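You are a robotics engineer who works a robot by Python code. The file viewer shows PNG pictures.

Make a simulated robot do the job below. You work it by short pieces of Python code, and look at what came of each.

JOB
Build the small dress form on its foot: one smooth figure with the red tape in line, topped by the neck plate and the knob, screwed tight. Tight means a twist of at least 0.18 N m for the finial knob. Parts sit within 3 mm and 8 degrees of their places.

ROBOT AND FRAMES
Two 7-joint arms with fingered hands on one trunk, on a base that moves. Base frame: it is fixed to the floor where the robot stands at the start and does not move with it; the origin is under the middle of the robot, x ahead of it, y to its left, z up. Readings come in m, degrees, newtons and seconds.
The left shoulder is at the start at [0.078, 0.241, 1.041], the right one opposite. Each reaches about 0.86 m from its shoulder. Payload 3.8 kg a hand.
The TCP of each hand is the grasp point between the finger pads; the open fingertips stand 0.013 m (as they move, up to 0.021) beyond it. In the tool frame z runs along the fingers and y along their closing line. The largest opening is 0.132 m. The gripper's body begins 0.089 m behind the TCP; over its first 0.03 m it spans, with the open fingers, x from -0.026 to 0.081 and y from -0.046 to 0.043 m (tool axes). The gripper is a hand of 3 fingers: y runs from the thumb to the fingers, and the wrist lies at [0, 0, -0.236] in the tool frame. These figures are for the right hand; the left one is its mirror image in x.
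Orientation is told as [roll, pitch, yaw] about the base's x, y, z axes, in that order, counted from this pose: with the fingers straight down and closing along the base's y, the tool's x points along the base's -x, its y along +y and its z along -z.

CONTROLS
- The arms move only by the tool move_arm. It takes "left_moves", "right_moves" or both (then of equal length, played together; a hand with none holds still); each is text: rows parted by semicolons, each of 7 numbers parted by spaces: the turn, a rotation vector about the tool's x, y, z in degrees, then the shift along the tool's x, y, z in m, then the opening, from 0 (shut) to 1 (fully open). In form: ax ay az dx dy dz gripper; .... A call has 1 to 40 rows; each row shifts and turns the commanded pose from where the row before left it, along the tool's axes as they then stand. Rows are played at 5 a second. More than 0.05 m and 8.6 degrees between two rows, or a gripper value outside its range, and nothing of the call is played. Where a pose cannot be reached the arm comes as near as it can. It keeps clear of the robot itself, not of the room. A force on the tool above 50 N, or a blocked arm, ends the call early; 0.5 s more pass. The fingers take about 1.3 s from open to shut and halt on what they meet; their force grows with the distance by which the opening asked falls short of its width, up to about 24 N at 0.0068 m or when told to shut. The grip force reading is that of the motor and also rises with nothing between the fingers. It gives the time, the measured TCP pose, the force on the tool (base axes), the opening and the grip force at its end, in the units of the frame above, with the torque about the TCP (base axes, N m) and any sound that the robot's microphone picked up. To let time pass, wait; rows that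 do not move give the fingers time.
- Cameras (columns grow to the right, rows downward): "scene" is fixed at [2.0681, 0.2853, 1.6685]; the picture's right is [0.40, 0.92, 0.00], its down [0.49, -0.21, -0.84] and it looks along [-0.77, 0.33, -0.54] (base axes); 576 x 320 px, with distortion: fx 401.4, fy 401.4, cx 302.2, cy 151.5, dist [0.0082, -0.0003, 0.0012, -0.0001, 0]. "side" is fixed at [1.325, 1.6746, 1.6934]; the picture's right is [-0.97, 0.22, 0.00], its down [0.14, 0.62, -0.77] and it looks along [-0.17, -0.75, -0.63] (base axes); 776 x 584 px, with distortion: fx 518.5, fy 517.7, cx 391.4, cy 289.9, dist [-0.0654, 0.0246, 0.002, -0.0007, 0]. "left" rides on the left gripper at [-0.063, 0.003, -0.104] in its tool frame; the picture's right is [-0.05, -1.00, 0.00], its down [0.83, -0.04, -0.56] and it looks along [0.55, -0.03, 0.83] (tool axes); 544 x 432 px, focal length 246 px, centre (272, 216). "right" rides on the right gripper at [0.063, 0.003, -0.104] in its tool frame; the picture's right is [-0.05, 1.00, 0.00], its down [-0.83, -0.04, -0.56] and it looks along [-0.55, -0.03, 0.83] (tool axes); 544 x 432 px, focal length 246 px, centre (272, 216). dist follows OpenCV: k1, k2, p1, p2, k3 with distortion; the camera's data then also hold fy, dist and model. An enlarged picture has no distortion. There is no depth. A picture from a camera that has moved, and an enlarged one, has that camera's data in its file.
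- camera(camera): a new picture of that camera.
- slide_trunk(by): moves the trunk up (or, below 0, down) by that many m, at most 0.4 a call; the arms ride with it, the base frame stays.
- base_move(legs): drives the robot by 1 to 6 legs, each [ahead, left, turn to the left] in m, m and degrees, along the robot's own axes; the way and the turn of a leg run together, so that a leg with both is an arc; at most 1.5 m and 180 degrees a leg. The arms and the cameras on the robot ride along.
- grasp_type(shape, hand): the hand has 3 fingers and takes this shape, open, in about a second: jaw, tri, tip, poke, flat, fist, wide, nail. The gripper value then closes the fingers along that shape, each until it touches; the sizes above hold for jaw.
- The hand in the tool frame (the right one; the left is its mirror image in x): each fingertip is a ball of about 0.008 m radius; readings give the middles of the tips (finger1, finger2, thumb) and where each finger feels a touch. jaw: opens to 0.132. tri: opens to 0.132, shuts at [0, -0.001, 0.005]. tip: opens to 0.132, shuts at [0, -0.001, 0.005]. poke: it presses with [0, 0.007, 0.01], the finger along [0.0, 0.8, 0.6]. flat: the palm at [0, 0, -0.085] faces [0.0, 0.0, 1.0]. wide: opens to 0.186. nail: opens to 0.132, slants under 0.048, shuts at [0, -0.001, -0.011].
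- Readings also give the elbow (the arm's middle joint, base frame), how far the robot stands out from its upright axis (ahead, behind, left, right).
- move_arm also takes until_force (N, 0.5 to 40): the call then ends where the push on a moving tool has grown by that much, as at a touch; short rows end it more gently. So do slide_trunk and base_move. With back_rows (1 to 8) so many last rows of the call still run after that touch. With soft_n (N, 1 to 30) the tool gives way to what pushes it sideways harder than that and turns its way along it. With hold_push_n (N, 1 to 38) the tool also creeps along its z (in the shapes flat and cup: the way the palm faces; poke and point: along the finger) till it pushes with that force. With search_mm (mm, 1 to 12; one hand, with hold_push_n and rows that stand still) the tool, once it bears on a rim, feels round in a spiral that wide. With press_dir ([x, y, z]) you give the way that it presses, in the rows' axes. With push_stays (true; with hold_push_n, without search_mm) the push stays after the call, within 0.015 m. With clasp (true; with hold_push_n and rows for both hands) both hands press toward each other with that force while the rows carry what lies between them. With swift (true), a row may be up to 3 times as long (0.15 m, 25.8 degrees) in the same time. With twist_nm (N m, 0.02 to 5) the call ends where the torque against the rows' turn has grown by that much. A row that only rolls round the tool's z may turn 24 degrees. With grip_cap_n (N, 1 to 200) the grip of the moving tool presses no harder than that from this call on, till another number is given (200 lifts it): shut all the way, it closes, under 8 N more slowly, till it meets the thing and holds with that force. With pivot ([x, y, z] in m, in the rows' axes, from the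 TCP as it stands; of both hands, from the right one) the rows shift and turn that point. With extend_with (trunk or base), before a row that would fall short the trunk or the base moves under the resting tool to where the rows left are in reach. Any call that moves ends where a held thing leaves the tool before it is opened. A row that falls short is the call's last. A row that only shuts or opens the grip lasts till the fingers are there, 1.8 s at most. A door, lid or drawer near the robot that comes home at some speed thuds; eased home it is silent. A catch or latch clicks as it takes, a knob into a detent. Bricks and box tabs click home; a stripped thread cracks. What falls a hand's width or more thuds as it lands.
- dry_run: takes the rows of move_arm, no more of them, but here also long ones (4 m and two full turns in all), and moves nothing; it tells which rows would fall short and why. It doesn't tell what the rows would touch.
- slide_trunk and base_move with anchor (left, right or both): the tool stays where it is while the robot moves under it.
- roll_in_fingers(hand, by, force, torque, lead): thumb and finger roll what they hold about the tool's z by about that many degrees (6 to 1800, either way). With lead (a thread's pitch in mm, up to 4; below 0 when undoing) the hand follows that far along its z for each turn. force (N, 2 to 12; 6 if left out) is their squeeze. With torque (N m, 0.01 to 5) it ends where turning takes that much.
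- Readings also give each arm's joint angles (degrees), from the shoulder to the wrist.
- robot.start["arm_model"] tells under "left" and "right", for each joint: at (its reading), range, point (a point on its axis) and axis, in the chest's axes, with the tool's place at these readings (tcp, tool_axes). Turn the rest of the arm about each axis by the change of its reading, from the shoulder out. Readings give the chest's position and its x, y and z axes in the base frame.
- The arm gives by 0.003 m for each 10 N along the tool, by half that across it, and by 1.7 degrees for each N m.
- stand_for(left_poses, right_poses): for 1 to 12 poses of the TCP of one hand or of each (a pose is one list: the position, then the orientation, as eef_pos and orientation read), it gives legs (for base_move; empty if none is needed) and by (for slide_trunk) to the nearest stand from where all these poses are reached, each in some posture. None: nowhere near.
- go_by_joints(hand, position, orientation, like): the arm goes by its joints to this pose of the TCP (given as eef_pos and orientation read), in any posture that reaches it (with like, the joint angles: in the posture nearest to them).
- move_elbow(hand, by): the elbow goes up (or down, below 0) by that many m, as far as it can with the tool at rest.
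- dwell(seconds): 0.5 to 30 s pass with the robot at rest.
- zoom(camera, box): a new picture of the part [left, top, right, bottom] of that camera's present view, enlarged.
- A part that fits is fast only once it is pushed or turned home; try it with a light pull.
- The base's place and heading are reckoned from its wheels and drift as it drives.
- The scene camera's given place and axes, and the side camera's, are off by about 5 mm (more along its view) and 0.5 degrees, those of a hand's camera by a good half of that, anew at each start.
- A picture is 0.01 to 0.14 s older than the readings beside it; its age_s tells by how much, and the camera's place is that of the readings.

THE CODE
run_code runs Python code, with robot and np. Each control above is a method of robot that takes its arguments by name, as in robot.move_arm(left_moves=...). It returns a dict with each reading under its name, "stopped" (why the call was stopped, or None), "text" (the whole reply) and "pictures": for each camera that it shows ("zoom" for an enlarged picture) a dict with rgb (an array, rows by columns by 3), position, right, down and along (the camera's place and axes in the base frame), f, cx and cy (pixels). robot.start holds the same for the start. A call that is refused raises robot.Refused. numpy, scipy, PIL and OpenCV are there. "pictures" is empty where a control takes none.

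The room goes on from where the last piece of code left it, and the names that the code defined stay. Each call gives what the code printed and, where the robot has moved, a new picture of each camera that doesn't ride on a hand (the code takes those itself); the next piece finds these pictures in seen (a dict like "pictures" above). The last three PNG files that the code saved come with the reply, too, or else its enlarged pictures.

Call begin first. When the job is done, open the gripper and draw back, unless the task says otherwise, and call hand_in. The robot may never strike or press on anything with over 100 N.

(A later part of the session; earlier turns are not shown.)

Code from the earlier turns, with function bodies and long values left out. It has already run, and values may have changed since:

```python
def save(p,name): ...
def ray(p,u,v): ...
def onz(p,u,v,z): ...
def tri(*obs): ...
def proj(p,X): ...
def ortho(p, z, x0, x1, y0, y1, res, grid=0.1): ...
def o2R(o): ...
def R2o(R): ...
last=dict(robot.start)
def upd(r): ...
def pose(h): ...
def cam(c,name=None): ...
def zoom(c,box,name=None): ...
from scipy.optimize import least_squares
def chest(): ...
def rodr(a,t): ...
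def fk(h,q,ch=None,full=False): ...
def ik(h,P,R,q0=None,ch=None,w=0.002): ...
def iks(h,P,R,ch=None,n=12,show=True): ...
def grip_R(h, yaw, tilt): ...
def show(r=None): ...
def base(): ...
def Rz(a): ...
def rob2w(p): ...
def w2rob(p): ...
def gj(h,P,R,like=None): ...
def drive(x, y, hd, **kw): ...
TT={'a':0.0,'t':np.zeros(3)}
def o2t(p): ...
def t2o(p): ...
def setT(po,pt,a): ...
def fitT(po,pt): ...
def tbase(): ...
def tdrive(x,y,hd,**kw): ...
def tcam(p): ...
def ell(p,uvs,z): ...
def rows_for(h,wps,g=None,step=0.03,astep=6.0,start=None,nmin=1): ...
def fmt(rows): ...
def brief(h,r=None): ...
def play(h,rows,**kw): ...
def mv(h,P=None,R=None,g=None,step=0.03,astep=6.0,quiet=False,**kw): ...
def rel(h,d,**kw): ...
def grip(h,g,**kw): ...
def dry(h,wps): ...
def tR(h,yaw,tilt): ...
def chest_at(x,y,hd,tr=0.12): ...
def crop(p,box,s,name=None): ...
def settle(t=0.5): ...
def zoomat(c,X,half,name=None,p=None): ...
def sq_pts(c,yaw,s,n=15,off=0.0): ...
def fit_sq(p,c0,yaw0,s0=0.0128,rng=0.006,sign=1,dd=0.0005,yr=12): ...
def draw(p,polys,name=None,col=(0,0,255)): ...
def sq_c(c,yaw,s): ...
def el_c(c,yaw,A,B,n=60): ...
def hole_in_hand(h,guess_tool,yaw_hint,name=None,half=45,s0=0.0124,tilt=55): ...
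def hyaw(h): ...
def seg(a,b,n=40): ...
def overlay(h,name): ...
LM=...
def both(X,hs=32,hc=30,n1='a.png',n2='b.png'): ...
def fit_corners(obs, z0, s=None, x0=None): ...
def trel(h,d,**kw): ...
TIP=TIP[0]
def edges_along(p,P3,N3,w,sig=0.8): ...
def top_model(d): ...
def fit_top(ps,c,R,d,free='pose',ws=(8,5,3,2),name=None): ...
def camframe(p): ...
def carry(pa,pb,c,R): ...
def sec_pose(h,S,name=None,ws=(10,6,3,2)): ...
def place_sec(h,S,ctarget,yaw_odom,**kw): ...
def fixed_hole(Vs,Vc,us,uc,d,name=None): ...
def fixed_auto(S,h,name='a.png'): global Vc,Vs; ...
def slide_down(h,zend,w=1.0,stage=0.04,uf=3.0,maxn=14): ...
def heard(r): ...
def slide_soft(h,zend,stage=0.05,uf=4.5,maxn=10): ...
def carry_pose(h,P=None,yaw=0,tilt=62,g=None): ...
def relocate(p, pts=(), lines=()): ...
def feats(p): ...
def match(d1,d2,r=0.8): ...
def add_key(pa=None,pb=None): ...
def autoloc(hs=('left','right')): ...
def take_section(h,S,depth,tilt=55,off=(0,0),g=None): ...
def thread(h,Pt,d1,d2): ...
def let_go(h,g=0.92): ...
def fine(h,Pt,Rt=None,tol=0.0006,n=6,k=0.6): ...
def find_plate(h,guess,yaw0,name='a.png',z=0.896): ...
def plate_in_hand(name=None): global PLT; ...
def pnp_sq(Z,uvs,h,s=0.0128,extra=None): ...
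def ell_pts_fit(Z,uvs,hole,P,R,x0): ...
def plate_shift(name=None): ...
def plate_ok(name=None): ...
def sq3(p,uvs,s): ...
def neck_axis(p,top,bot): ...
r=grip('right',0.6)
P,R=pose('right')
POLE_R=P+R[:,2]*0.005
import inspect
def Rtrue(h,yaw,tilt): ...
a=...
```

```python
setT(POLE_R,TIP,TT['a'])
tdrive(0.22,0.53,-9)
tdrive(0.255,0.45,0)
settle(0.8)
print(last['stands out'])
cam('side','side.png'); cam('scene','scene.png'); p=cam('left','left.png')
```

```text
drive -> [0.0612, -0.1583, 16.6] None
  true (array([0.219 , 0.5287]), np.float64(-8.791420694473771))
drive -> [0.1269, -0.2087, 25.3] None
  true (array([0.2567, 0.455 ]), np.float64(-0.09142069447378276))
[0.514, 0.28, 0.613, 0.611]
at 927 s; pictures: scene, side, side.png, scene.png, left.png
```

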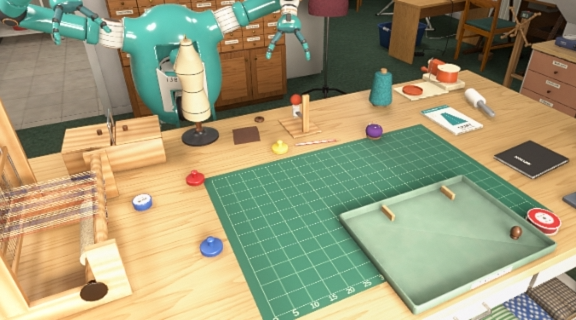

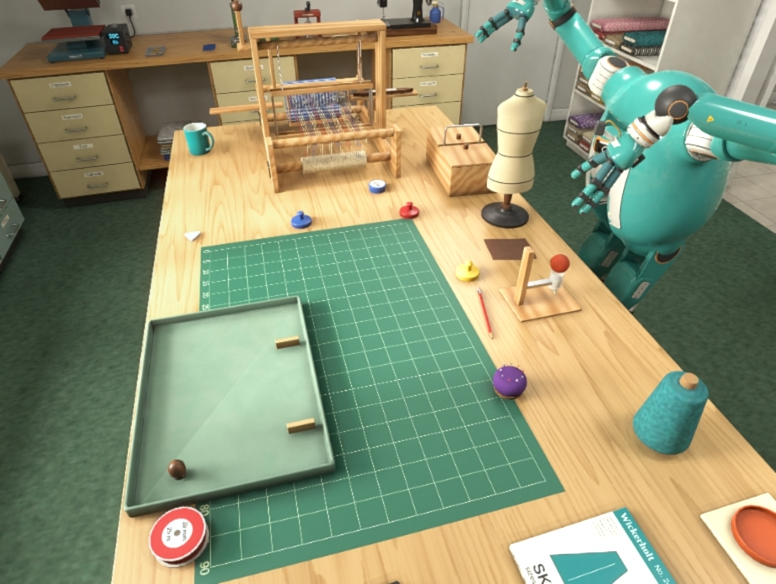

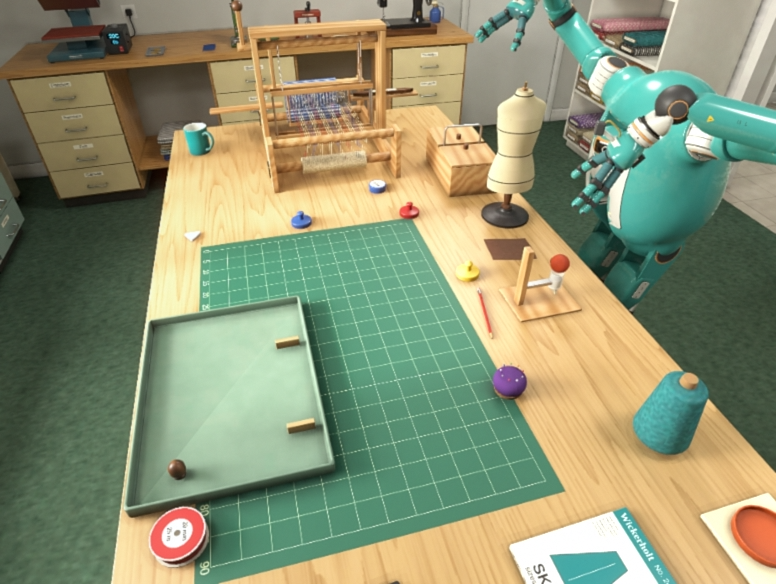

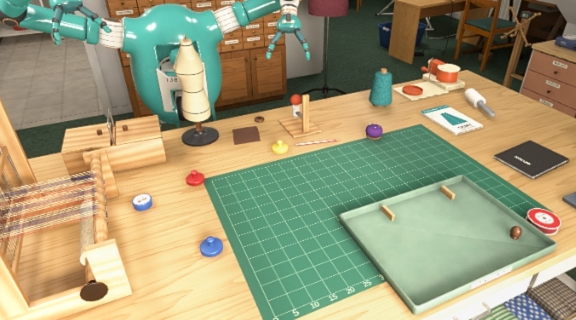

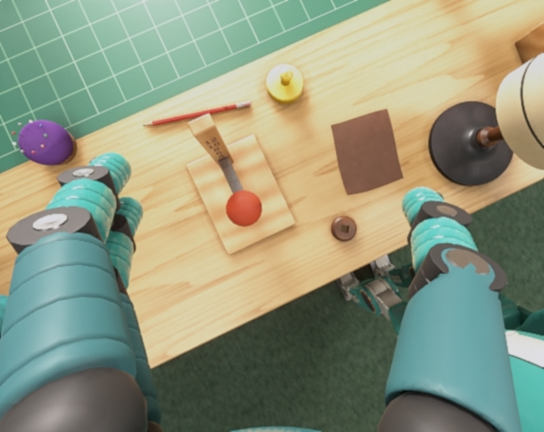

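```python
print(LM)
q=tcam(p)
for k in ('pin','ball','post','foot'): print(k,proj(q,LM[k])[0])
print('plate',proj(q,[0.654,0.699,0.892])[0])
relocate(p,pts=[((46,143),LM['pin']),((243.5,207),LM['ball']),((344,228),[0.654,0.699,0.892])])
q=tcam(p)
for k in ('pin','ball','post','foot'): print(k,proj(q,LM[k])[0])
```

```text
{'foot': array([0.6946, 0.4515, 0.9187]), 'blue': array([1.2878, 0.3645, 0.9264]), 'tape': array([1.0352, 0.2168, 0.9127]), 'ball': array([0.7333, 0.832 , 0.9893]), 'post': array([0.8205, 0.8335, 1.0451]), 'pin': array([0.9444, 1.0687, 0.9085]), 'bust': array([1.4579, 1.1056, 0.9586]), 'waist': array([1.5781, 0.8218, 0.9653]), 'neck': array([1.4692, 0.8328, 0.9552]), 'sbl': array([ 2.7696, -1.6345,  0.07  ]), 'sbr': array([ 2.2189, -1.6459,  0.07  ]), 'matc': array([1.5699, 0.4214, 0.887 ]), 'chalk': array([1.5976, 0.3579, 0.89  ]), 'bluebase': array([1.2911, 0.3577, 0.895 ]), 'c4': array([1.6611, 0.7299, 0.9138]), 'c1': array([1.3285, 0.7216, 0.9132]), 'plate': array([1.6175, 1.1336, 0.8975]), 'hiptop': array([0.6943, 0.4524, 1.055 ]), 'c2': array([1.3104, 1.1738, 0.9101]), 'mat0': array([0.9688, 0.4139, 0.887 ]), 'sbtop': array([ 0.046 , -1.5855,  0.885 ]), 'shelfN': array([-0.9446, -1.0485, -0.    ]), 'shelfF': array([-0.907 , -1.8223,  0.    ])}
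pin [ 51.4488 134.3562]
ball [248.657  201.8445]
post [209.3998 114.6481]
foot [492.579  135.1181]
plate [348.403  220.9119]
shift [ 0.0028 -0.0058 -0.4646] res [ 0.2 -1.  -0.5  2.4  0.4 -2.2] (array([0.2595, 0.4493]), np.float64(-0.5560357090367631))
pin [ 46.1789 141.9833]
ball [243.0453 209.4444]
post [201.7453 124.1806]
foot [487.8241 139.0437]
at 927 s; pictures: none, as the robot has not moved
```

```python
Rp=tR('left',-88,0)
w=[(t2o([0.68,0.72,1.22]),tR('left',-30,15)),(t2o([0.67,0.66,1.33]),tR('left',-70,0)),(t2o([0.6934,0.453,1.33]),Rp)]
dry('left',w)
```

```text
every row is in reach
left fingertips at the last pose, as now bent (base frame): [[0.586, 0.007, 1.325], [0.575, 0.029, 1.325], [0.449, -0.051, 1.326]]
at 927 s; pictures: scene, side
```

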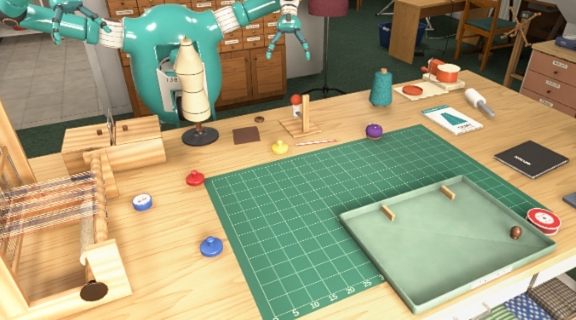

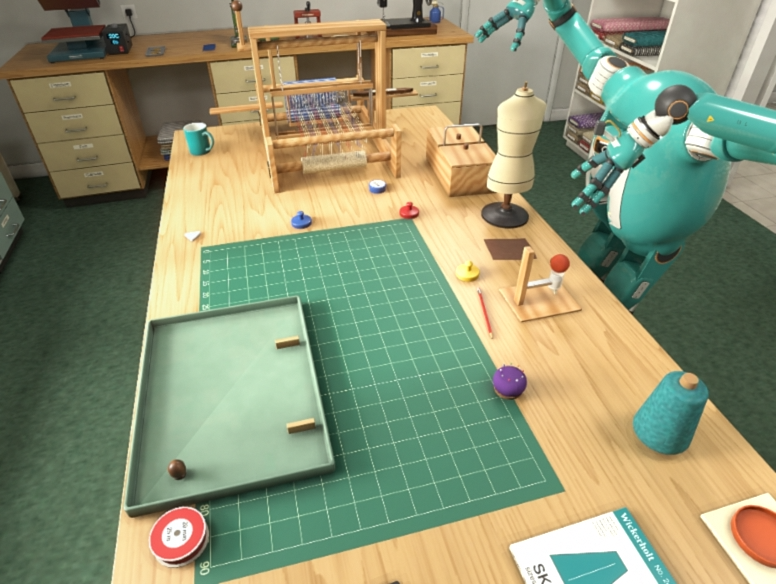

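```python
mv('left',*w[0]); mv('left',*w[1],g=0.6); settle(0.5)
if abs(pose('left')[0][2]-1.33)<0.005:
    mv('left',*w[2],step=0.02); settle(0.8)
p=cam('left','left.png')
Z=zoomat('left',t2o(TIP-[0,0,0.015]),70,'a.png',p)
cam('side','side.png')
```

```text
left odom [0.3843 0.2175 1.2215] true [0.677  0.7205 1.2215] ori [-0.1, -14.9, -4.3] F [-0.3, 0.1, -0.4] T [0.02, -0.01, 0.01] w 0.1315 gf 0.1 q [128, 89, -86, 106, 118, -92, 106] stop: None
   MISS [-0.003  -0.0008  0.0015] 0.2
left odom [0.407  0.1585 1.3253] true [0.6717 0.6575 1.3253] ori [-0.2, 0.1, -44.0] F [0.1, -1.6, -0.3] T [0.01, 0.01, -0.02] w 0.0794 gf 0.0 q [139, 64, -90, 76, 128, -114, 66] stop: None
   MISS [ 0.0026 -0.0015 -0.0047] 0.3
left odom [ 0.5145 -0.0163  1.332 ] true [0.6922 0.4534 1.332 ] ori [0.0, 0.1, -62.1] F [-0.1, 0.7, 0.1] T [0.01, -0.03, -0.01] w 0.0799 gf 0.1 q [144, 32, -92, 49, 133, -112, 54] stop: None
at 935 s; pictures: scene, side, left.png, a.png, side.png
```

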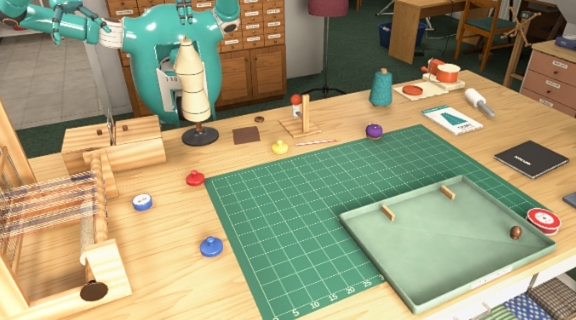

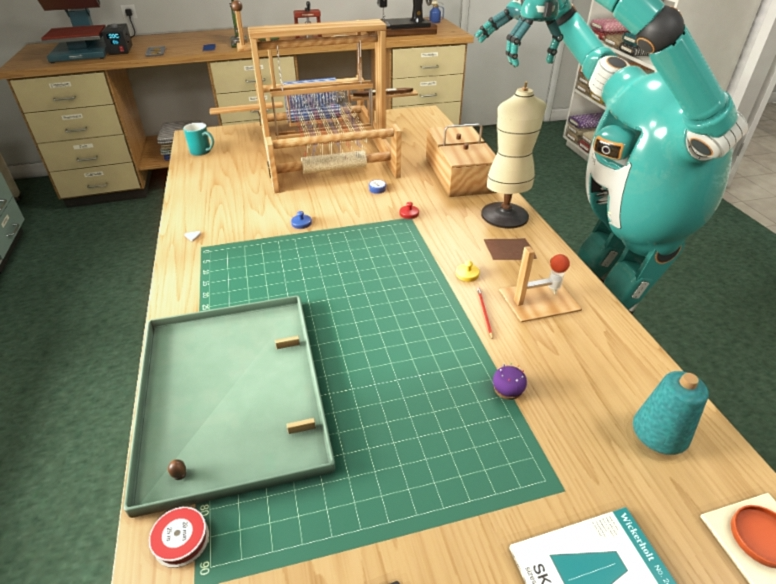

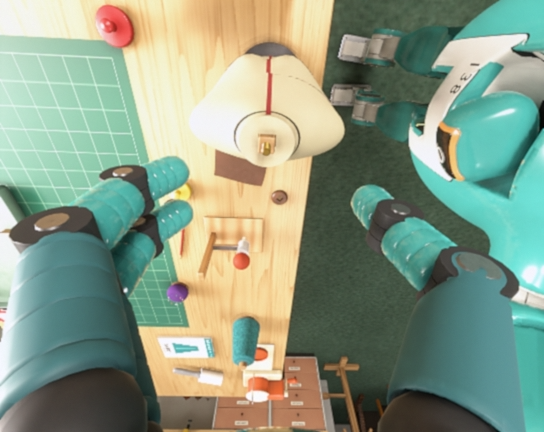

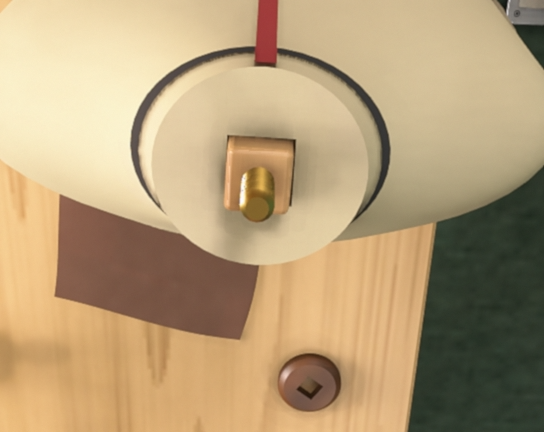

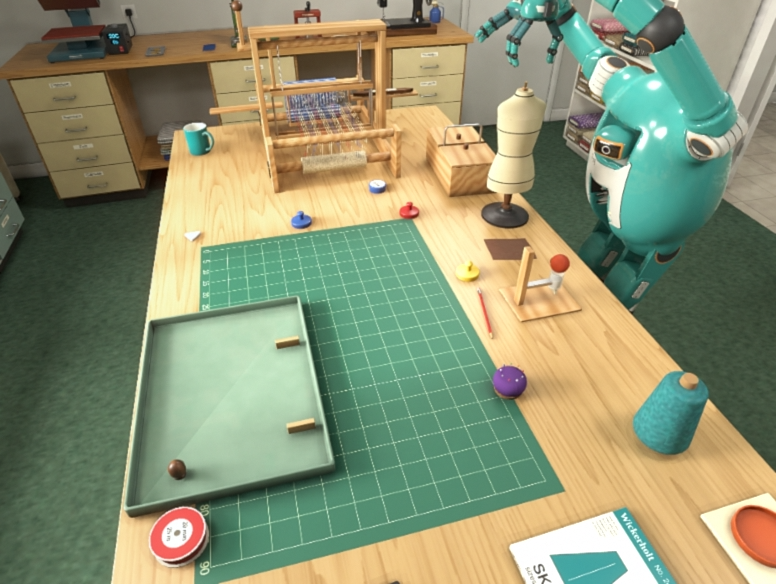

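```python
ZA=zoomat('left',t2o(TIP-[0,0,0.018]),45,'a.png',p)
PA=pose('left')
mv('left',pose('left')[0]-[0,0,0.04],Rp,g=0.7,step=0.01); settle(0.8)
ZB=zoomat('left',t2o(TIP-[0,0,0.018]),55,'b.png')
PB=pose('left'); print(PA[0],PB[0])
```

```text
left odom [ 0.5166 -0.0164  1.2937] true [0.694  0.4524 1.2937] ori [0.1, 0.1, -62.1] F [-0.6, -0.8, 0.2] T [0.01, 0.0, 0.02] w 0.0902 gf 0.0 q [141, 35, -91, 59, 132, -106, 58] stop: None
[ 0.5145 -0.0168  1.334 ] [ 0.5164 -0.0162  1.2939]
at 937 s; pictures: scene, side, a.png, b.png
```

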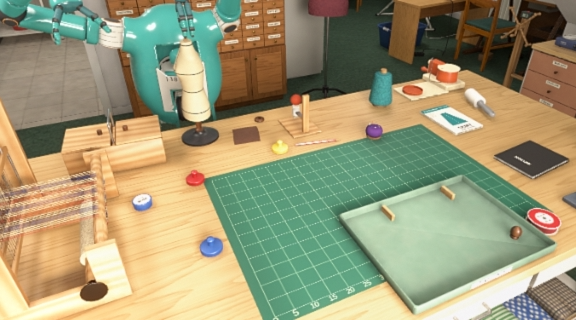

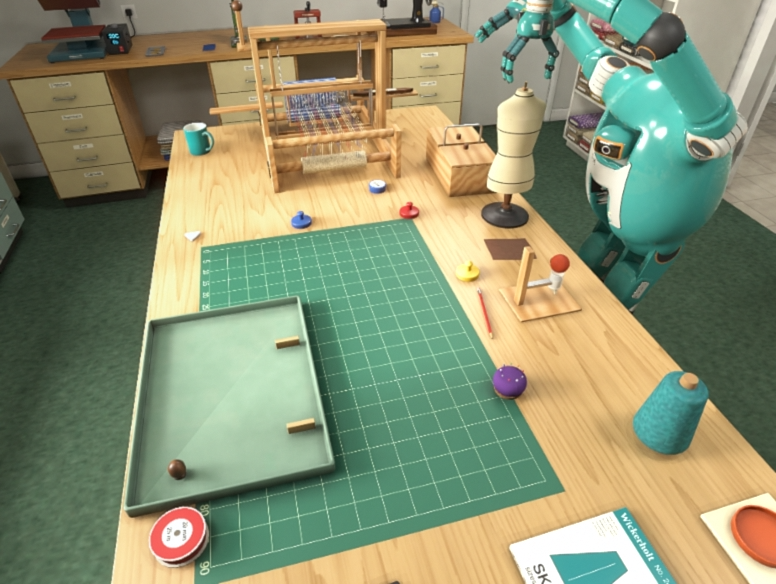

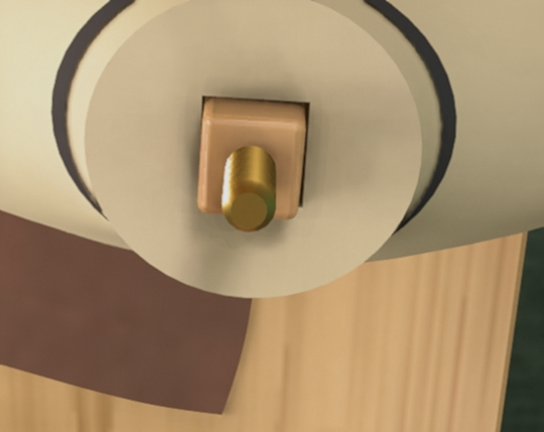

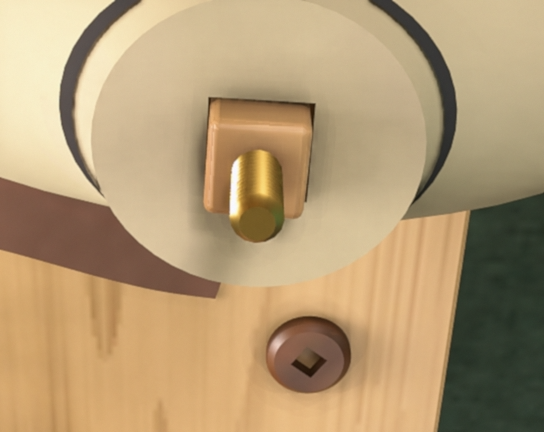

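```python
def fit_circle(p,c,r,ws=(8,5,3,2),th=None,free_r=True,name=None):
    c=np.array(c,float); th=np.linspace(0,2*np.pi,120,endpoint=False) if th is None else th
    U=np.c_[np.cos(th),np.sin(th),0*th]
    for w in ws:
        m,n,ok=edges_along(p,c+r*U,(U,np.array([0,0,1.])),w)
        def f(x): return ((proj(p,c+np.r_[x[:2],0]*1e-3+(r+(x[2]*1e-3 if free_r else 0))*U)-m)*n).sum(1)[ok]
        s=least_squares(f,np.zeros(3),loss='cauchy',f_scale=0.3 if w<4 else 1.0); c=c+np.r_[s.x[:2],0]*1e-3; r=r+(s.x[2]*1e-3 if free_r else 0)
    if name: draw(p,[c+r*U],name)
    return c,r,(np.abs(s.fun)<0.7).sum(),len(s.fun)
for Zx,cs,tip,l,rr in ((ZA,[(202,96.5),(310,102)],(248.5,211),(84,148),(422,152)),(ZB,[(208,97),(315.5,103)],(256,224),(91,143),(427,146))):
    for z in (1.255,1.259,1.263):
        a,b=[onz(Zx,*u,z) for u in cs]
        L,Rr=onz(Zx,*l,z),onz(Zx,*rr,z)
        c,r,i,n=fit_circle(Zx,(L+Rr)/2,np.linalg.norm(L-Rr)/2,name='a.png' if Zx is ZA else 'b.png')
        d=a-b
        print(z,'side',np.linalg.norm(d),'yaw',np.degrees(np.arctan2(d[1],d[0])),'circle',c,r,i,n,'tip',onz(Zx,*tip,z+0.020))
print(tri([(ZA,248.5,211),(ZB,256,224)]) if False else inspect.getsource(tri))
```

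```text
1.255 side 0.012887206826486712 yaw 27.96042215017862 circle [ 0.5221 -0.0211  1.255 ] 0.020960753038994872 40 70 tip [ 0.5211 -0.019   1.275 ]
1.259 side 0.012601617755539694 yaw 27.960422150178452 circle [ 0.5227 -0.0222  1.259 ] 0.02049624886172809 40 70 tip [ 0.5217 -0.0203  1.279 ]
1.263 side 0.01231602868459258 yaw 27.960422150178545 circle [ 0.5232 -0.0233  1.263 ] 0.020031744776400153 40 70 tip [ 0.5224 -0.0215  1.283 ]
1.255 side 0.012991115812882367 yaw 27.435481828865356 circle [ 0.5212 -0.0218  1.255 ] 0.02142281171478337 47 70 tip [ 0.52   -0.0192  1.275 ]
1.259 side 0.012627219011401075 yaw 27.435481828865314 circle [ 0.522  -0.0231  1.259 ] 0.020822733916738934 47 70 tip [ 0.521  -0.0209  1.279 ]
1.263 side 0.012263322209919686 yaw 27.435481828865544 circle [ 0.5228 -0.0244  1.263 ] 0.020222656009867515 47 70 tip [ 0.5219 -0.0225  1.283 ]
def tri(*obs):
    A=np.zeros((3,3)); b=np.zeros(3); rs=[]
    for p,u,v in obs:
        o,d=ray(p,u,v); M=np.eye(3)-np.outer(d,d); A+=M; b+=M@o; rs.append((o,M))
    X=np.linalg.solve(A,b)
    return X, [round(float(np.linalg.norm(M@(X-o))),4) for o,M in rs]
at 937 s; pictures: a.png, b.png
```

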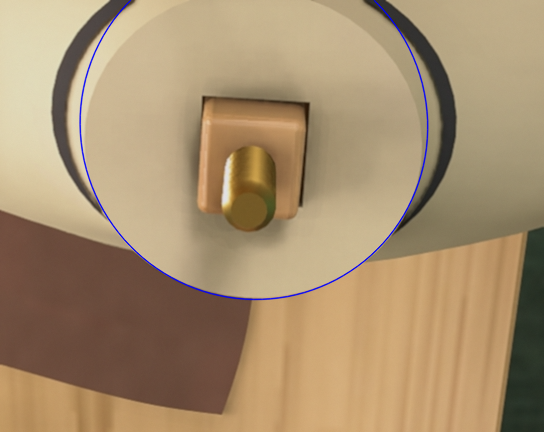

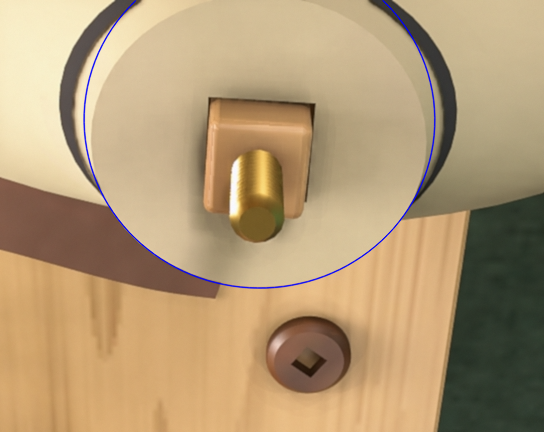

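```python
for Zx,cs in ((ZA,[(202,96.5),(310,102)]),(ZB,[(208,97),(315.5,103)])):
    a,b=[onz(Zx,*u,1.2585) for u in cs]; d=(a-b)/np.linalg.norm(a-b); n=np.array([-d[1],d[0],0]); print((a+b)/2+n*0.00633)
STUD=np.array([0.5212,-0.0208,1.279]); SYAW=27.7
mv('left',pose('left')[0]+[0,0,0.035],Rp,step=0.015)
mv('left',t2o([0.67,0.66,1.31]),tR('left',-70,0),g=0.6)
mv('left',t2o([0.654,0.699,1.15]),tR('left',-40,0))
mv('left',t2o([0.654,0.699,0.96]),tR('left',-33,0),g=0.5); settle(0.8)
cq,yq=find_plate('left',t2o([0.654,0.699,0.891]),-33-TT['a'],z=0.891)
cam('left','left.png')
```

```text
[ 0.5215 -0.0203  1.2585]
[ 0.5207 -0.0209  1.2585]
left odom [ 0.5168 -0.0147  1.3292] true [0.6949 0.4538 1.3292] ori [0.0, 0.0, -62.1] F [0.0, -0.4, 0.2] T [-0.02, 0.02, 0.01] w 0.0902 gf 0.2 q [142, 31, -90, 48, 132, -112, 54] stop: None
left odom [0.4028 0.1617 1.309 ] true [0.6693 0.6623 1.309 ] ori [0.1, -0.2, -44.4] F [-0.4, -0.1, -0.7] T [0.01, 0.02, 0.02] w 0.079 gf 0.0 q [140, 66, -94, 80, 129, -110, 66] stop: None
left odom [0.3722 0.1883 1.1478] true [0.6533 0.6995 1.1478] ori [0.2, 0.2, -13.9] F [0.6, 0.3, -0.1] T [-0.01, -0.03, 0.02] w 0.0791 gf 0.0 q [132, 80, -104, 108, 122, -89, 100] stop: None
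left odom [0.3741 0.1882 0.9629] true [0.655  0.6986 0.9629] ori [0.1, -0.2, -7.2] F [0.8, -0.7, -0.1] T [0.03, 0.0, -0.02] w 0.0658 gf 0.1 q [118, 77, -114, 120, 104, -64, 114] stop: None
   MISS [0.0011 0.0001 0.0029] 0.2
plate [0.3698 0.1863 0.891 ] [0.6503 0.6988 0.891 ] yaw -7.311142492580433 0.012789718582364945
at 944 s; pictures: scene, side, a.png, left.png
```

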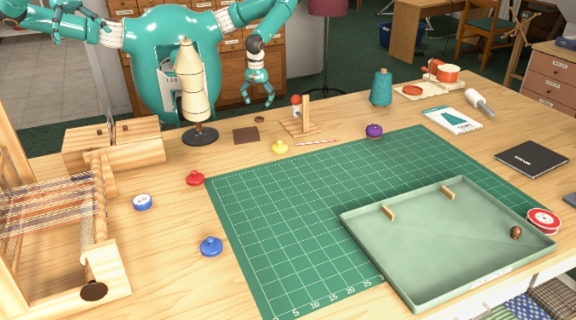

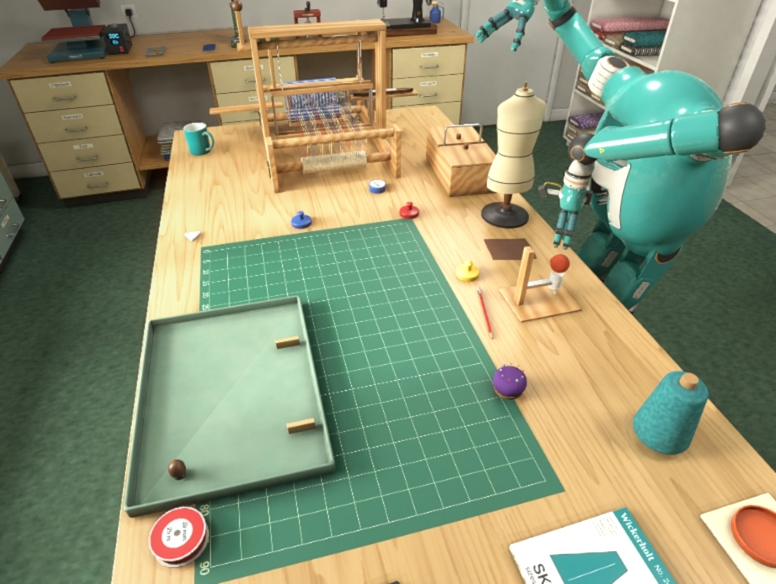

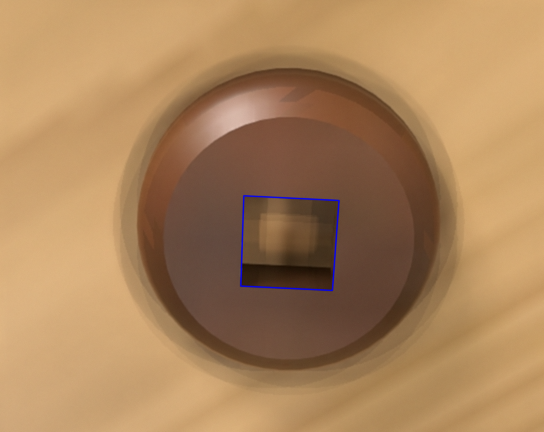

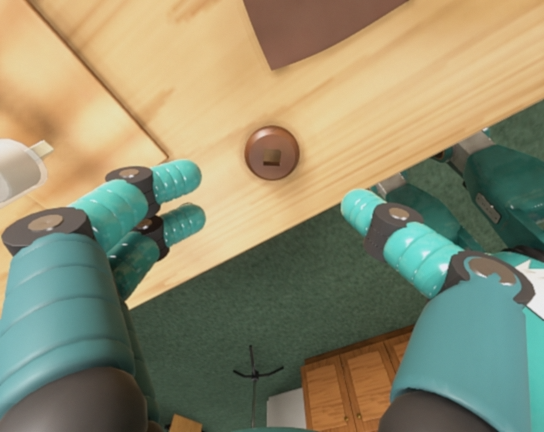

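```python
Rg=grip_R('left',yq,0)
mv('left',np.r_[cq[:2],0.915],Rg,g=0.39,step=0.01); settle(0.8)
cq2,yq2=find_plate('left',cq,yq,z=0.891)
fine('left',np.r_[cq2[:2],0.905],Rg,tol=0.0008,n=4)
cam('left','left.png'); print(last['left_fingertips'],last['left_grip_width'])
```

```text
left odom [0.3681 0.186  0.9151] true [0.6486 0.6993 0.9151] ori [-0.1, 0.3, -6.8] F [0.6, -0.2, -0.2] T [-0.03, -0.01, 0.0] w 0.0512 gf 0.0 q [114, 74, -118, 120, 99, -58, 118] stop: None
plate [0.371  0.1879 0.891 ] [0.6521 0.6997 0.891 ] yaw -6.691736657992073 0.012761028658374396
   e [ 0.0031  0.0019 -0.0102]
   e [-0.0023  0.0005  0.0001]
   e [-0.0005  0.0008  0.0014]
   e [ 0.001  -0.0006 -0.0014]
fine err [ 0.0028 -0.      0.0002]
[[-0.0121, 0.0336, -0.0083], [0.012, 0.0329, -0.0092], [-0.0004, -0.0348, -0.0103]] 0.0515
at 952 s; pictures: scene, side, a.png, left.png
```

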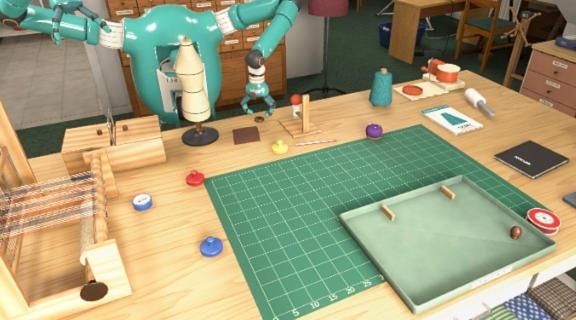

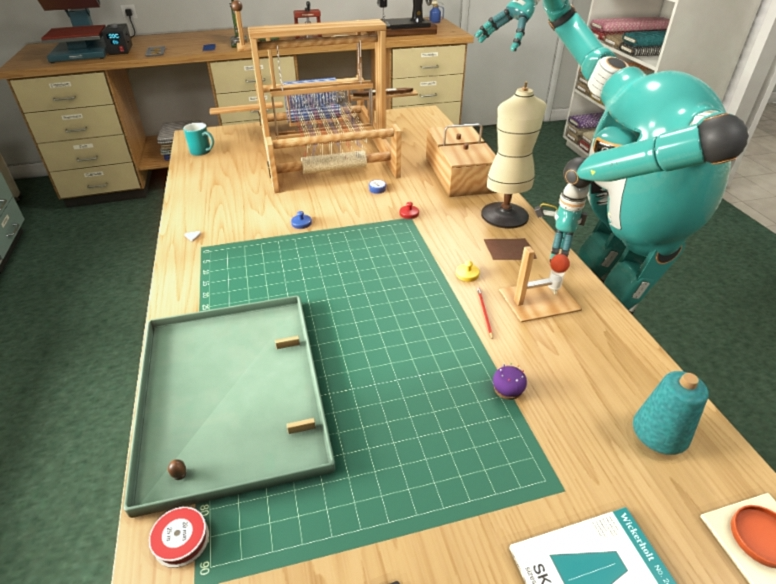

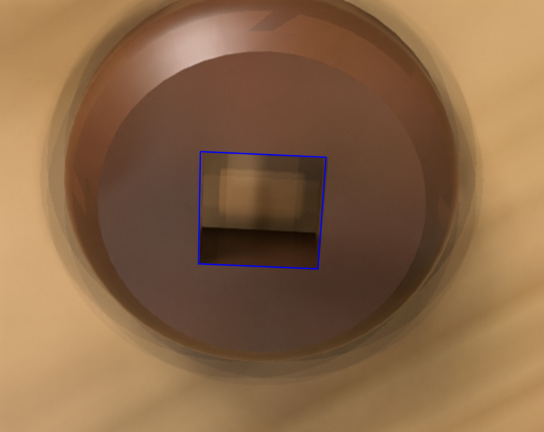

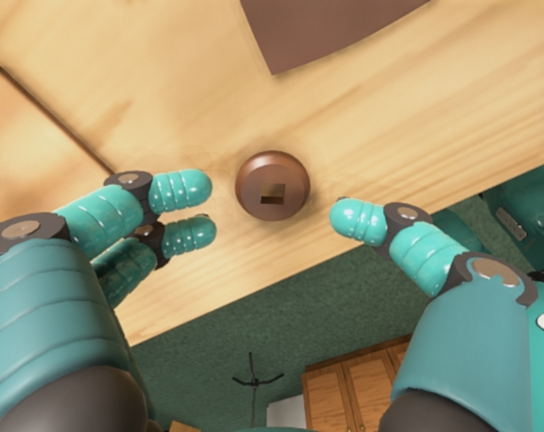

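```python
r=mv('left',np.r_[cq2[:2],0.876],Rg,step=0.004,until_force=2.5)
print(r['stopped'])
r=play('left',[[0,0,0,0,0,0,0.39]]*3,hold_push_n=3); brief('left',r)
r=play('left',[[0,0,0,0,0,0,0.0]]*8,hold_push_n=3,grip_cap_n=5); brief('left',r)
print(last['left_fingertips'],last['left_touch'])
r=play('left',[[0,0,0,0,0,-0.008,0.0]]*5); settle(0.8); brief('left',r)
print(last['left_fingertips'],last['left_touch'])
p=cam('left','left.png')
P,R=pose('left'); Zh=zoomat('left',P+R@[0,0,-0.012],70,'a.png',p)
```

```text
left odom [0.3681 0.1861 0.8799] true [0.6487 0.6993 0.8799] ori [0.0, 0.3, -7.5] F [-0.3, 0.3, -0.1] T [0.02, -0.04, 0.01] w 0.0515 gf 0.1 q [109, 72, -118, 119, 94, -54, 119] stop: stopped in row 8 (left hand): the force on the tool changed by as much as was asked; the commanded pose now lies on the row's line, as far along as the tool got
   MISS [-0.0029 -0.0018  0.0039] 0.4
stopped in row 8 (left hand): the force on the tool changed by as much as was asked; the commanded pose now lies on the row's line, as far along as the tool got
left odom [0.3687 0.1878 0.8794] true [0.65   0.7006 0.8794] ori [-0.1, 0.2, -7.3] F [-1.0, -0.6, 3.0] T [0.04, -0.07, 0.02] w 0.0511 gf 0.1 q [109, 71, -118, 119, 94, -54, 119] stop: None
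left odom [0.3695 0.1867 0.8787] true [0.6502 0.6993 0.8787] ori [-0.1, 0.2, -7.4] F [-0.6, 0.8, 3.1] T [-0.01, 0.01, 0.07] w 0.0333 gf 4.8 q [109, 71, -118, 118, 94, -54, 119] stop: None
[[-0.0123, 0.0236, -0.0111], [0.0121, 0.024, -0.0106], [0.0, -0.0276, -0.0115]] [[-0.0073, 0.0191, -0.005], [0.0071, 0.0189, -0.005], [0.0005, -0.021, -0.0046]]
left odom [0.3698 0.187  0.9173] true [0.6506 0.6994 0.9173] ori [-0.1, 0.3, -7.4] F [-0.8, 0.2, 0.1] T [0.01, -0.04, 0.03] w 0.0326 gf 4.8 q [113, 74, -116, 120, 98, -59, 117] stop: None
[[-0.0123, 0.0236, -0.0111], [0.0121, 0.024, -0.0106], [0.0, -0.0276, -0.0115]] [[-0.0076, 0.0197, -0.0038], [0.0076, 0.0186, -0.0038], [-0.0001, -0.0206, -0.0038]]
at 961 s; pictures: scene, side, left.png, a.png
```

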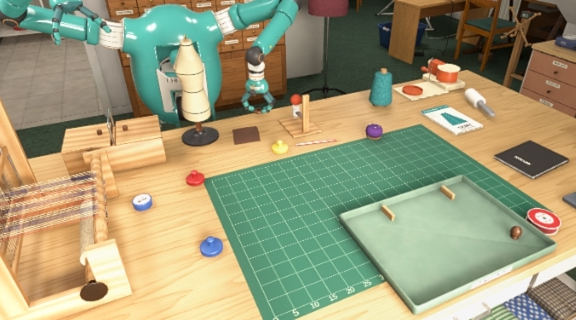

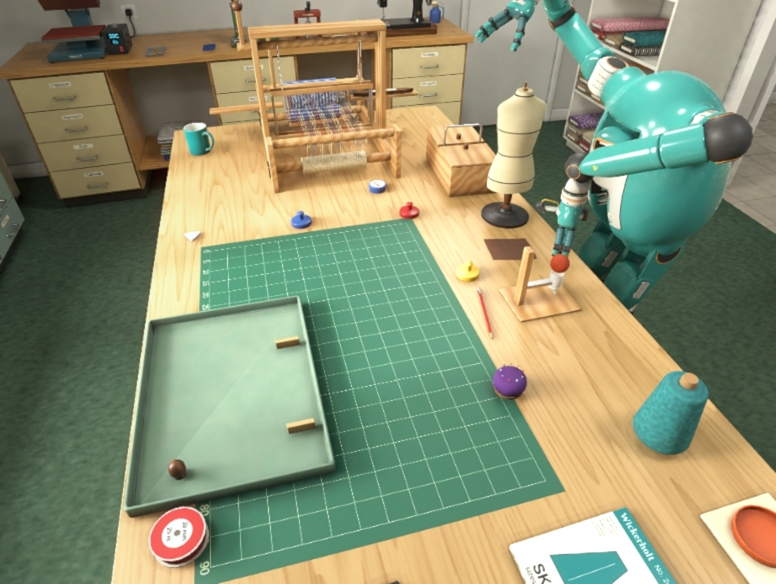

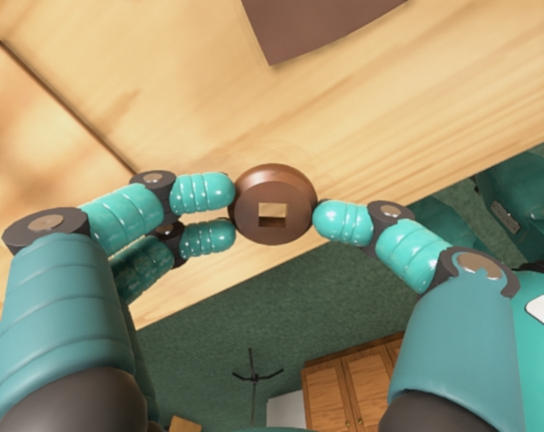

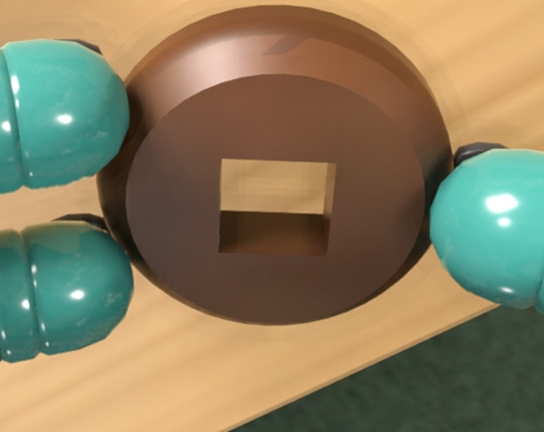

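```python
def plate_in_hand(name='a.png',c0=(0,0,-0.012),free='xyz'):
    P,R=pose('left'); Zh=zoomat('left',P+R@[0,0,-0.012],70)
    c,Rp_,d=fit_top(Zh,P+R@np.array(c0),Rz(hyaw('left')),[0.0345,0.0345,0.0127,0],free=free,name=name)
    ct=R.T@(c-P); yw=np.degrees(np.arctan2(Rp_[1,0],Rp_[0,0]))
    print('in tool',ct,'yaw',yw,'hand',hyaw('left'),'normal',Rp_[:,2])
    return ct,yw-hyaw('left'),Zh
ct,dy,_=plate_in_hand('a.png'); plate_in_hand('b.png',ct,'pose')
mv('left',t2o([0.654,0.699,1.10]),step=0.015)
settle(0.5); print(last['left_grip_width'],last['left_touch'])
ct,dy,_=plate_in_hand('c.png',ct)
```

```text
fit: inliers 95/148 med 0.39
in tool [-0.0007 -0.     -0.011 ] yaw -7.417437904319499 hand -7.399476403085217 normal [0. 0. 1.]
fit: inliers 111/148 med 0.36
in tool [-0.0003  0.     -0.0104] yaw -6.938268793242097 hand -7.399476403085217 normal [ 0.011  -0.0141  0.9998]
left odom [0.3728 0.1889 1.0991] true [0.6541 0.6998 1.0991] ori [-0.2, 0.3, -7.4] F [0.4, -0.3, -1.1] T [0.0, 0.04, 0.0] w 0.0326 gf 5.0 q [129, 81, -106, 114, 118, -83, 108] stop: None
0.0326 [[-0.0074, 0.019, -0.0037], [0.0063, 0.019, -0.0037], [0.0001, -0.0207, -0.0031]]
fit: inliers 32/54 med 0.61
in tool [-0.0016  0.0006 -0.0126] yaw -3.9519717535692425 hand -7.399476403085217 normal [0. 0. 1.]
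at 964 s; pictures: scene, side, a.png, b.png, c.png
```

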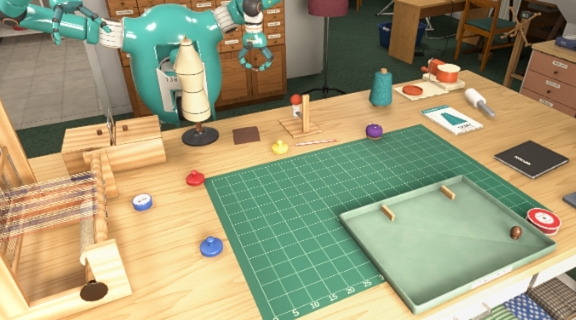

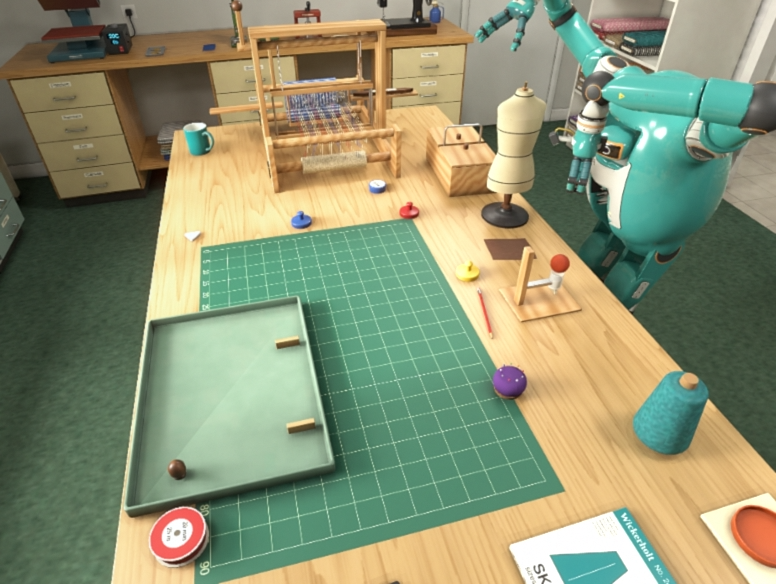

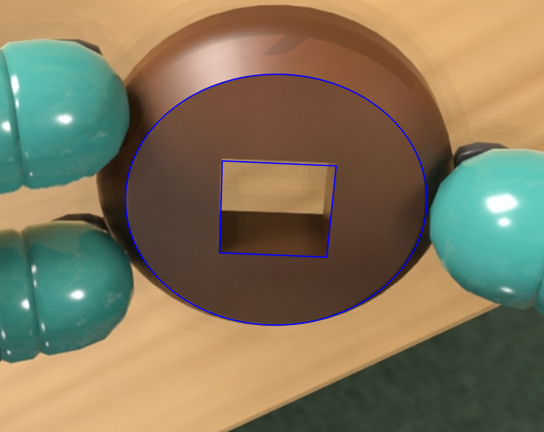

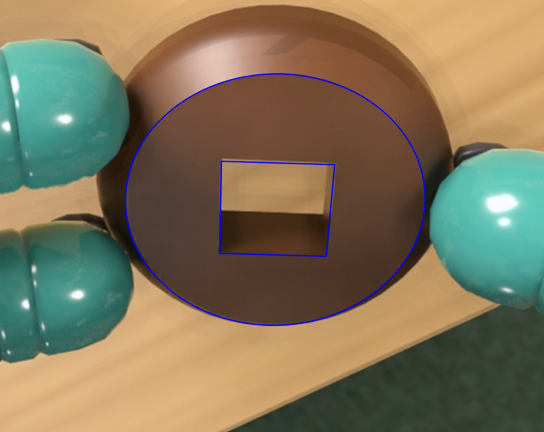

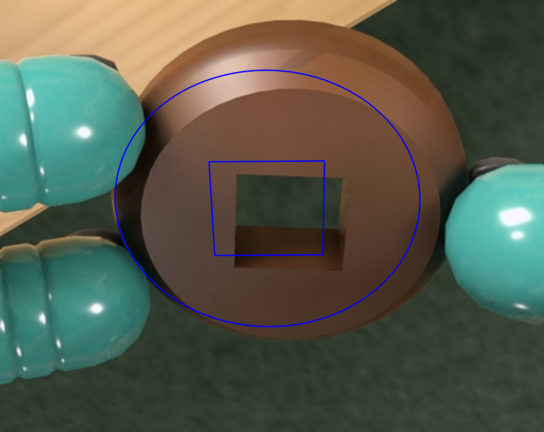

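```python
settle(0.8)
ct,dy,_=plate_in_hand('c.png',(-0.0005,0,-0.011))
Rp=grip_R('left',SYAW-90,0)
mv('left',t2o([0.66,0.68,1.25]),tR('left',-70,0),step=0.015,astep=4)
mv('left',t2o([0.675,0.60,1.315]),Rp,step=0.015,astep=4); settle(0.5)
print(pose('left')[0])
if pose('left')[0][2]>1.305:
    mv('left',np.r_[STUD[:2],1.31],Rp,step=0.015); settle(1.0)
print(last['left_grip_width'],last['left_touch'])
ct,dy,Zh=plate_in_hand('a.png',ct)
cam('left','left.png')
```

```text
fit: inliers 33/64 med 0.64
in tool [-0.0032  0.0001 -0.0153] yaw 0.7749152490808917 hand -7.399476403085217 normal [0. 0. 1.]
left odom [0.3856 0.1742 1.2519] true [0.6593 0.681  1.2519] ori [0.1, 0.0, -44.2] F [-0.5, 0.8, -0.6] T [0.01, 0.01, 0.02] w 0.0326 gf 4.8 q [139, 74, -96, 94, 128, -104, 69] stop: None
left odom [0.4344 0.1056 1.3154] true [0.6732 0.598  1.3154] ori [0.0, 0.2, -62.4] F [-0.3, 0.7, -0.3] T [-0.01, 0.03, 0.0] w 0.0326 gf 4.8 q [140, 58, -90, 76, 130, -110, 54] stop: None
[0.4345 0.1057 1.3152]
left odom [ 0.5215 -0.0192  1.3122] true [0.6972 0.4477 1.3122] ori [0.2, -0.5, -62.2] F [-0.2, -0.4, -0.6] T [-0.02, 0.03, 0.04] w 0.0326 gf 5.2 q [142, 33, -89, 53, 131, -110, 57] stop: None
0.0326 [[-0.0083, 0.0185, -0.0028], [0.0072, 0.0192, -0.0048], [0.0007, -0.0216, -0.004]]
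fit: inliers 57/104 med 0.61
in tool [-0.0043  0.     -0.0149] yaw -59.80634378361149 hand -62.19738201542775 normal [0. 0. 1.]
at 974 s; pictures: scene, side, c.png, a.png, left.png
```

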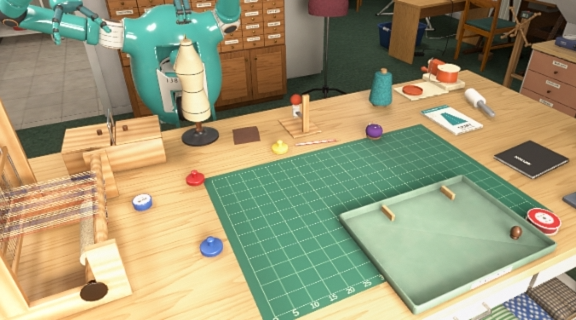

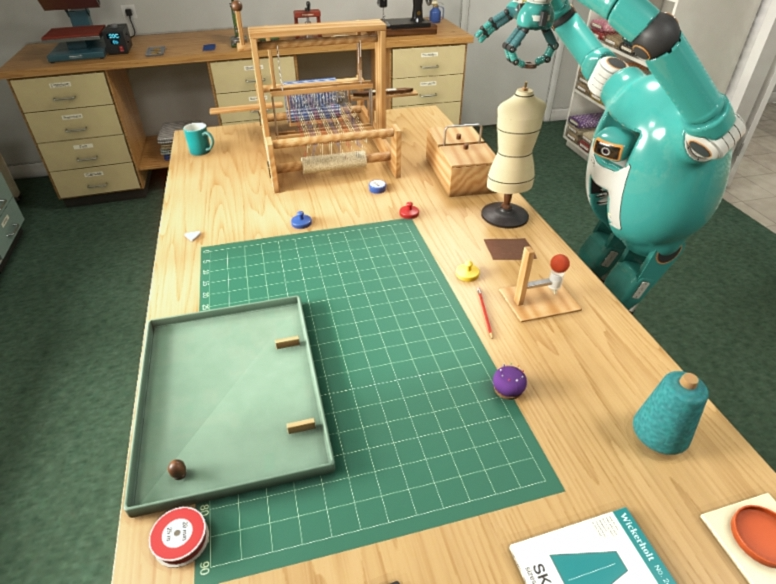

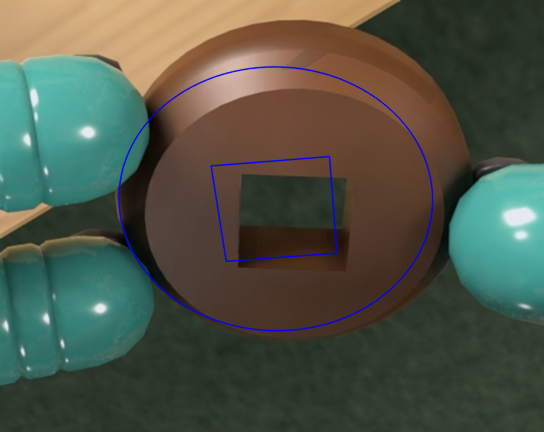

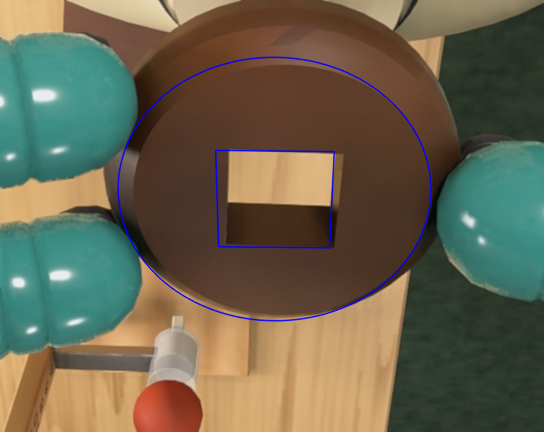

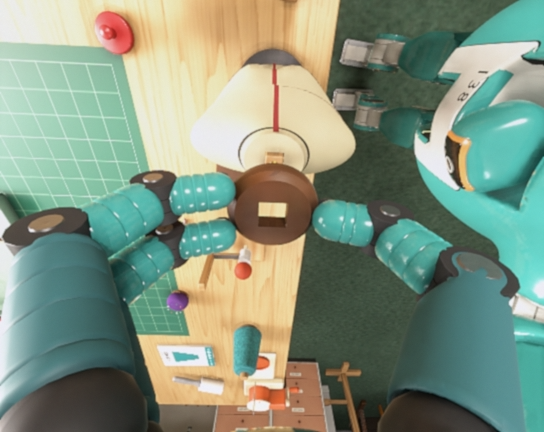

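```python
p=cam('left'); P,R=pose('left')
print([np.round(R.T@np.array(p[k]),4) for k in('right','down','along')],R.T@(np.array(p['position'])-P))
Zq=zoom('left',[212,125,332,220],'a.png')
print([np.round(R.T@np.array(Zq[k]),4) for k in('right','down','along')],R.T@(np.array(Zq['position'])-P),Zq['f'],Zq['cx'],Zq['cy'])
for Zx,PP in((ZA,PA),(ZB,PB)):
    print([np.round(PP[1].T@np.array(Zx[k]),4) for k in('right','down','along')],PP[1].T@(np.array(Zx['position'])-PP[0]))
s=robot.start['pictures']['left']; print(s.keys())
```

```text
[array([-0.0531, -0.9986, -0.0028]), array([ 0.8316, -0.0428, -0.5536]), array([ 0.5527, -0.0317,  0.8329])] [-0.0628  0.0027 -0.1033]
[array([-0.0531, -0.9986, -0.0028]), array([ 0.8316, -0.0428, -0.5536]), array([ 0.5527, -0.0317,  0.8329])] [-0.0628  0.0027 -0.1033] 1117.5 272.0 413.2
[array([-0.0507, -0.9987,  0.0017]), array([ 0.8305, -0.0432, -0.5552]), array([ 0.5546, -0.0267,  0.8317])] [-0.0615  0.0034 -0.1015]
[array([-0.0494, -0.9988, -0.0002]), array([ 0.8301, -0.0408, -0.5562]), array([ 0.5555, -0.0276,  0.8311])] [-0.0623  0.004  -0.1039]
dict_keys(['position', 'right', 'down', 'along', 'f', 'cx', 'cy', 'age_s', 'rgb'])
at 974 s; pictures: a.png
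```

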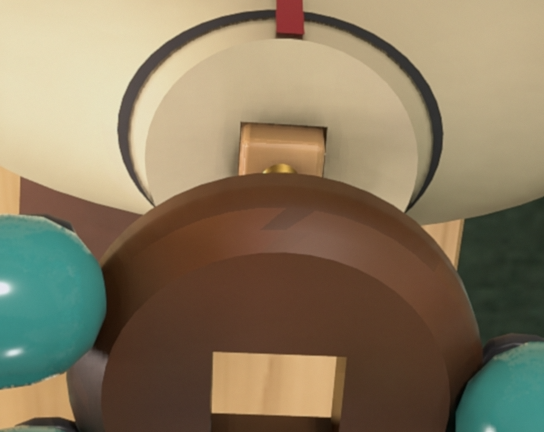

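```python
def inH(p):
    q=dict(p); a=np.array([-0.5543,-0.0285,-0.832]); a/=np.linalg.norm(a); r=np.array([0.051,-0.9987,0]); r-=a*(a@r); r/=np.linalg.norm(r)
    q.update(position=np.array([0.063,0.003,0.104]),right=r,down=np.cross(a,r),along=a); return q
Zp=inH(zoom('left',[202,150,342,261]))
c,Rq,d=fit_top(Zp,[0,0,0.011],np.eye(3),[0.0345,0.0345,0.0127,0],free='xyz',name='b.png')
print('plate top',c,np.degrees(np.arctan2(Rq[1,0],Rq[0,0])))
PLH=c
Zh=inH(Zq)
for z in (-0.051,-0.0535,-0.056):
    a,b=onz(Zh,240.5,122,z),onz(Zh,327,126.5,z); dd=a-b; u=dd/np.linalg.norm(dd)
    print(z,np.linalg.norm(dd),np.degrees(np.arctan2(u[1],u[0]))-90,(a+b)/2+0.00633*np.array([-u[1],u[0],0]))
for Zx,PP,cs in ((ZA,PA,[(202,96.5),(310,102)]),(ZB,PB,[(208,97),(315.5,103)])):
    z=1.2585-PP[0][2]; a,b=[onz(inH(Zx),*u,z) for u in cs]; dd=a-b; u=dd/np.linalg.norm(dd)
    print(z,np.linalg.norm(dd),np.degrees(np.arctan2(u[1],u[0]))-90,(a+b)/2+0.00633*np.array([-u[1],u[0],0]))
Zr=zoom('left',[245,135,305,183],'c.png')
```

```text
fit: inliers 111/150 med 0.34
plate top [ 0.0019 -0.0005  0.0119] 0.35601896206503914
-0.051 0.012322071686187508 -0.12581334851687132 [ 0.0028 -0.0014 -0.051 ]
-0.0535 0.012520814777900211 -0.12581334851688553 [ 0.002  -0.0015 -0.0535]
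-0.056 0.012719557869612916 -0.12581334851687132 [ 0.0011 -0.0016 -0.056 ]
-0.07550000000000012 0.012814196393099346 0.05619735768591738 [ 0.0073  0.0038 -0.0755]
-0.0354000000000001 0.012675524067047748 -0.3623775574297099 [ 0.0071  0.0005 -0.0354]
at 974 s; pictures: b.png, c.png
```

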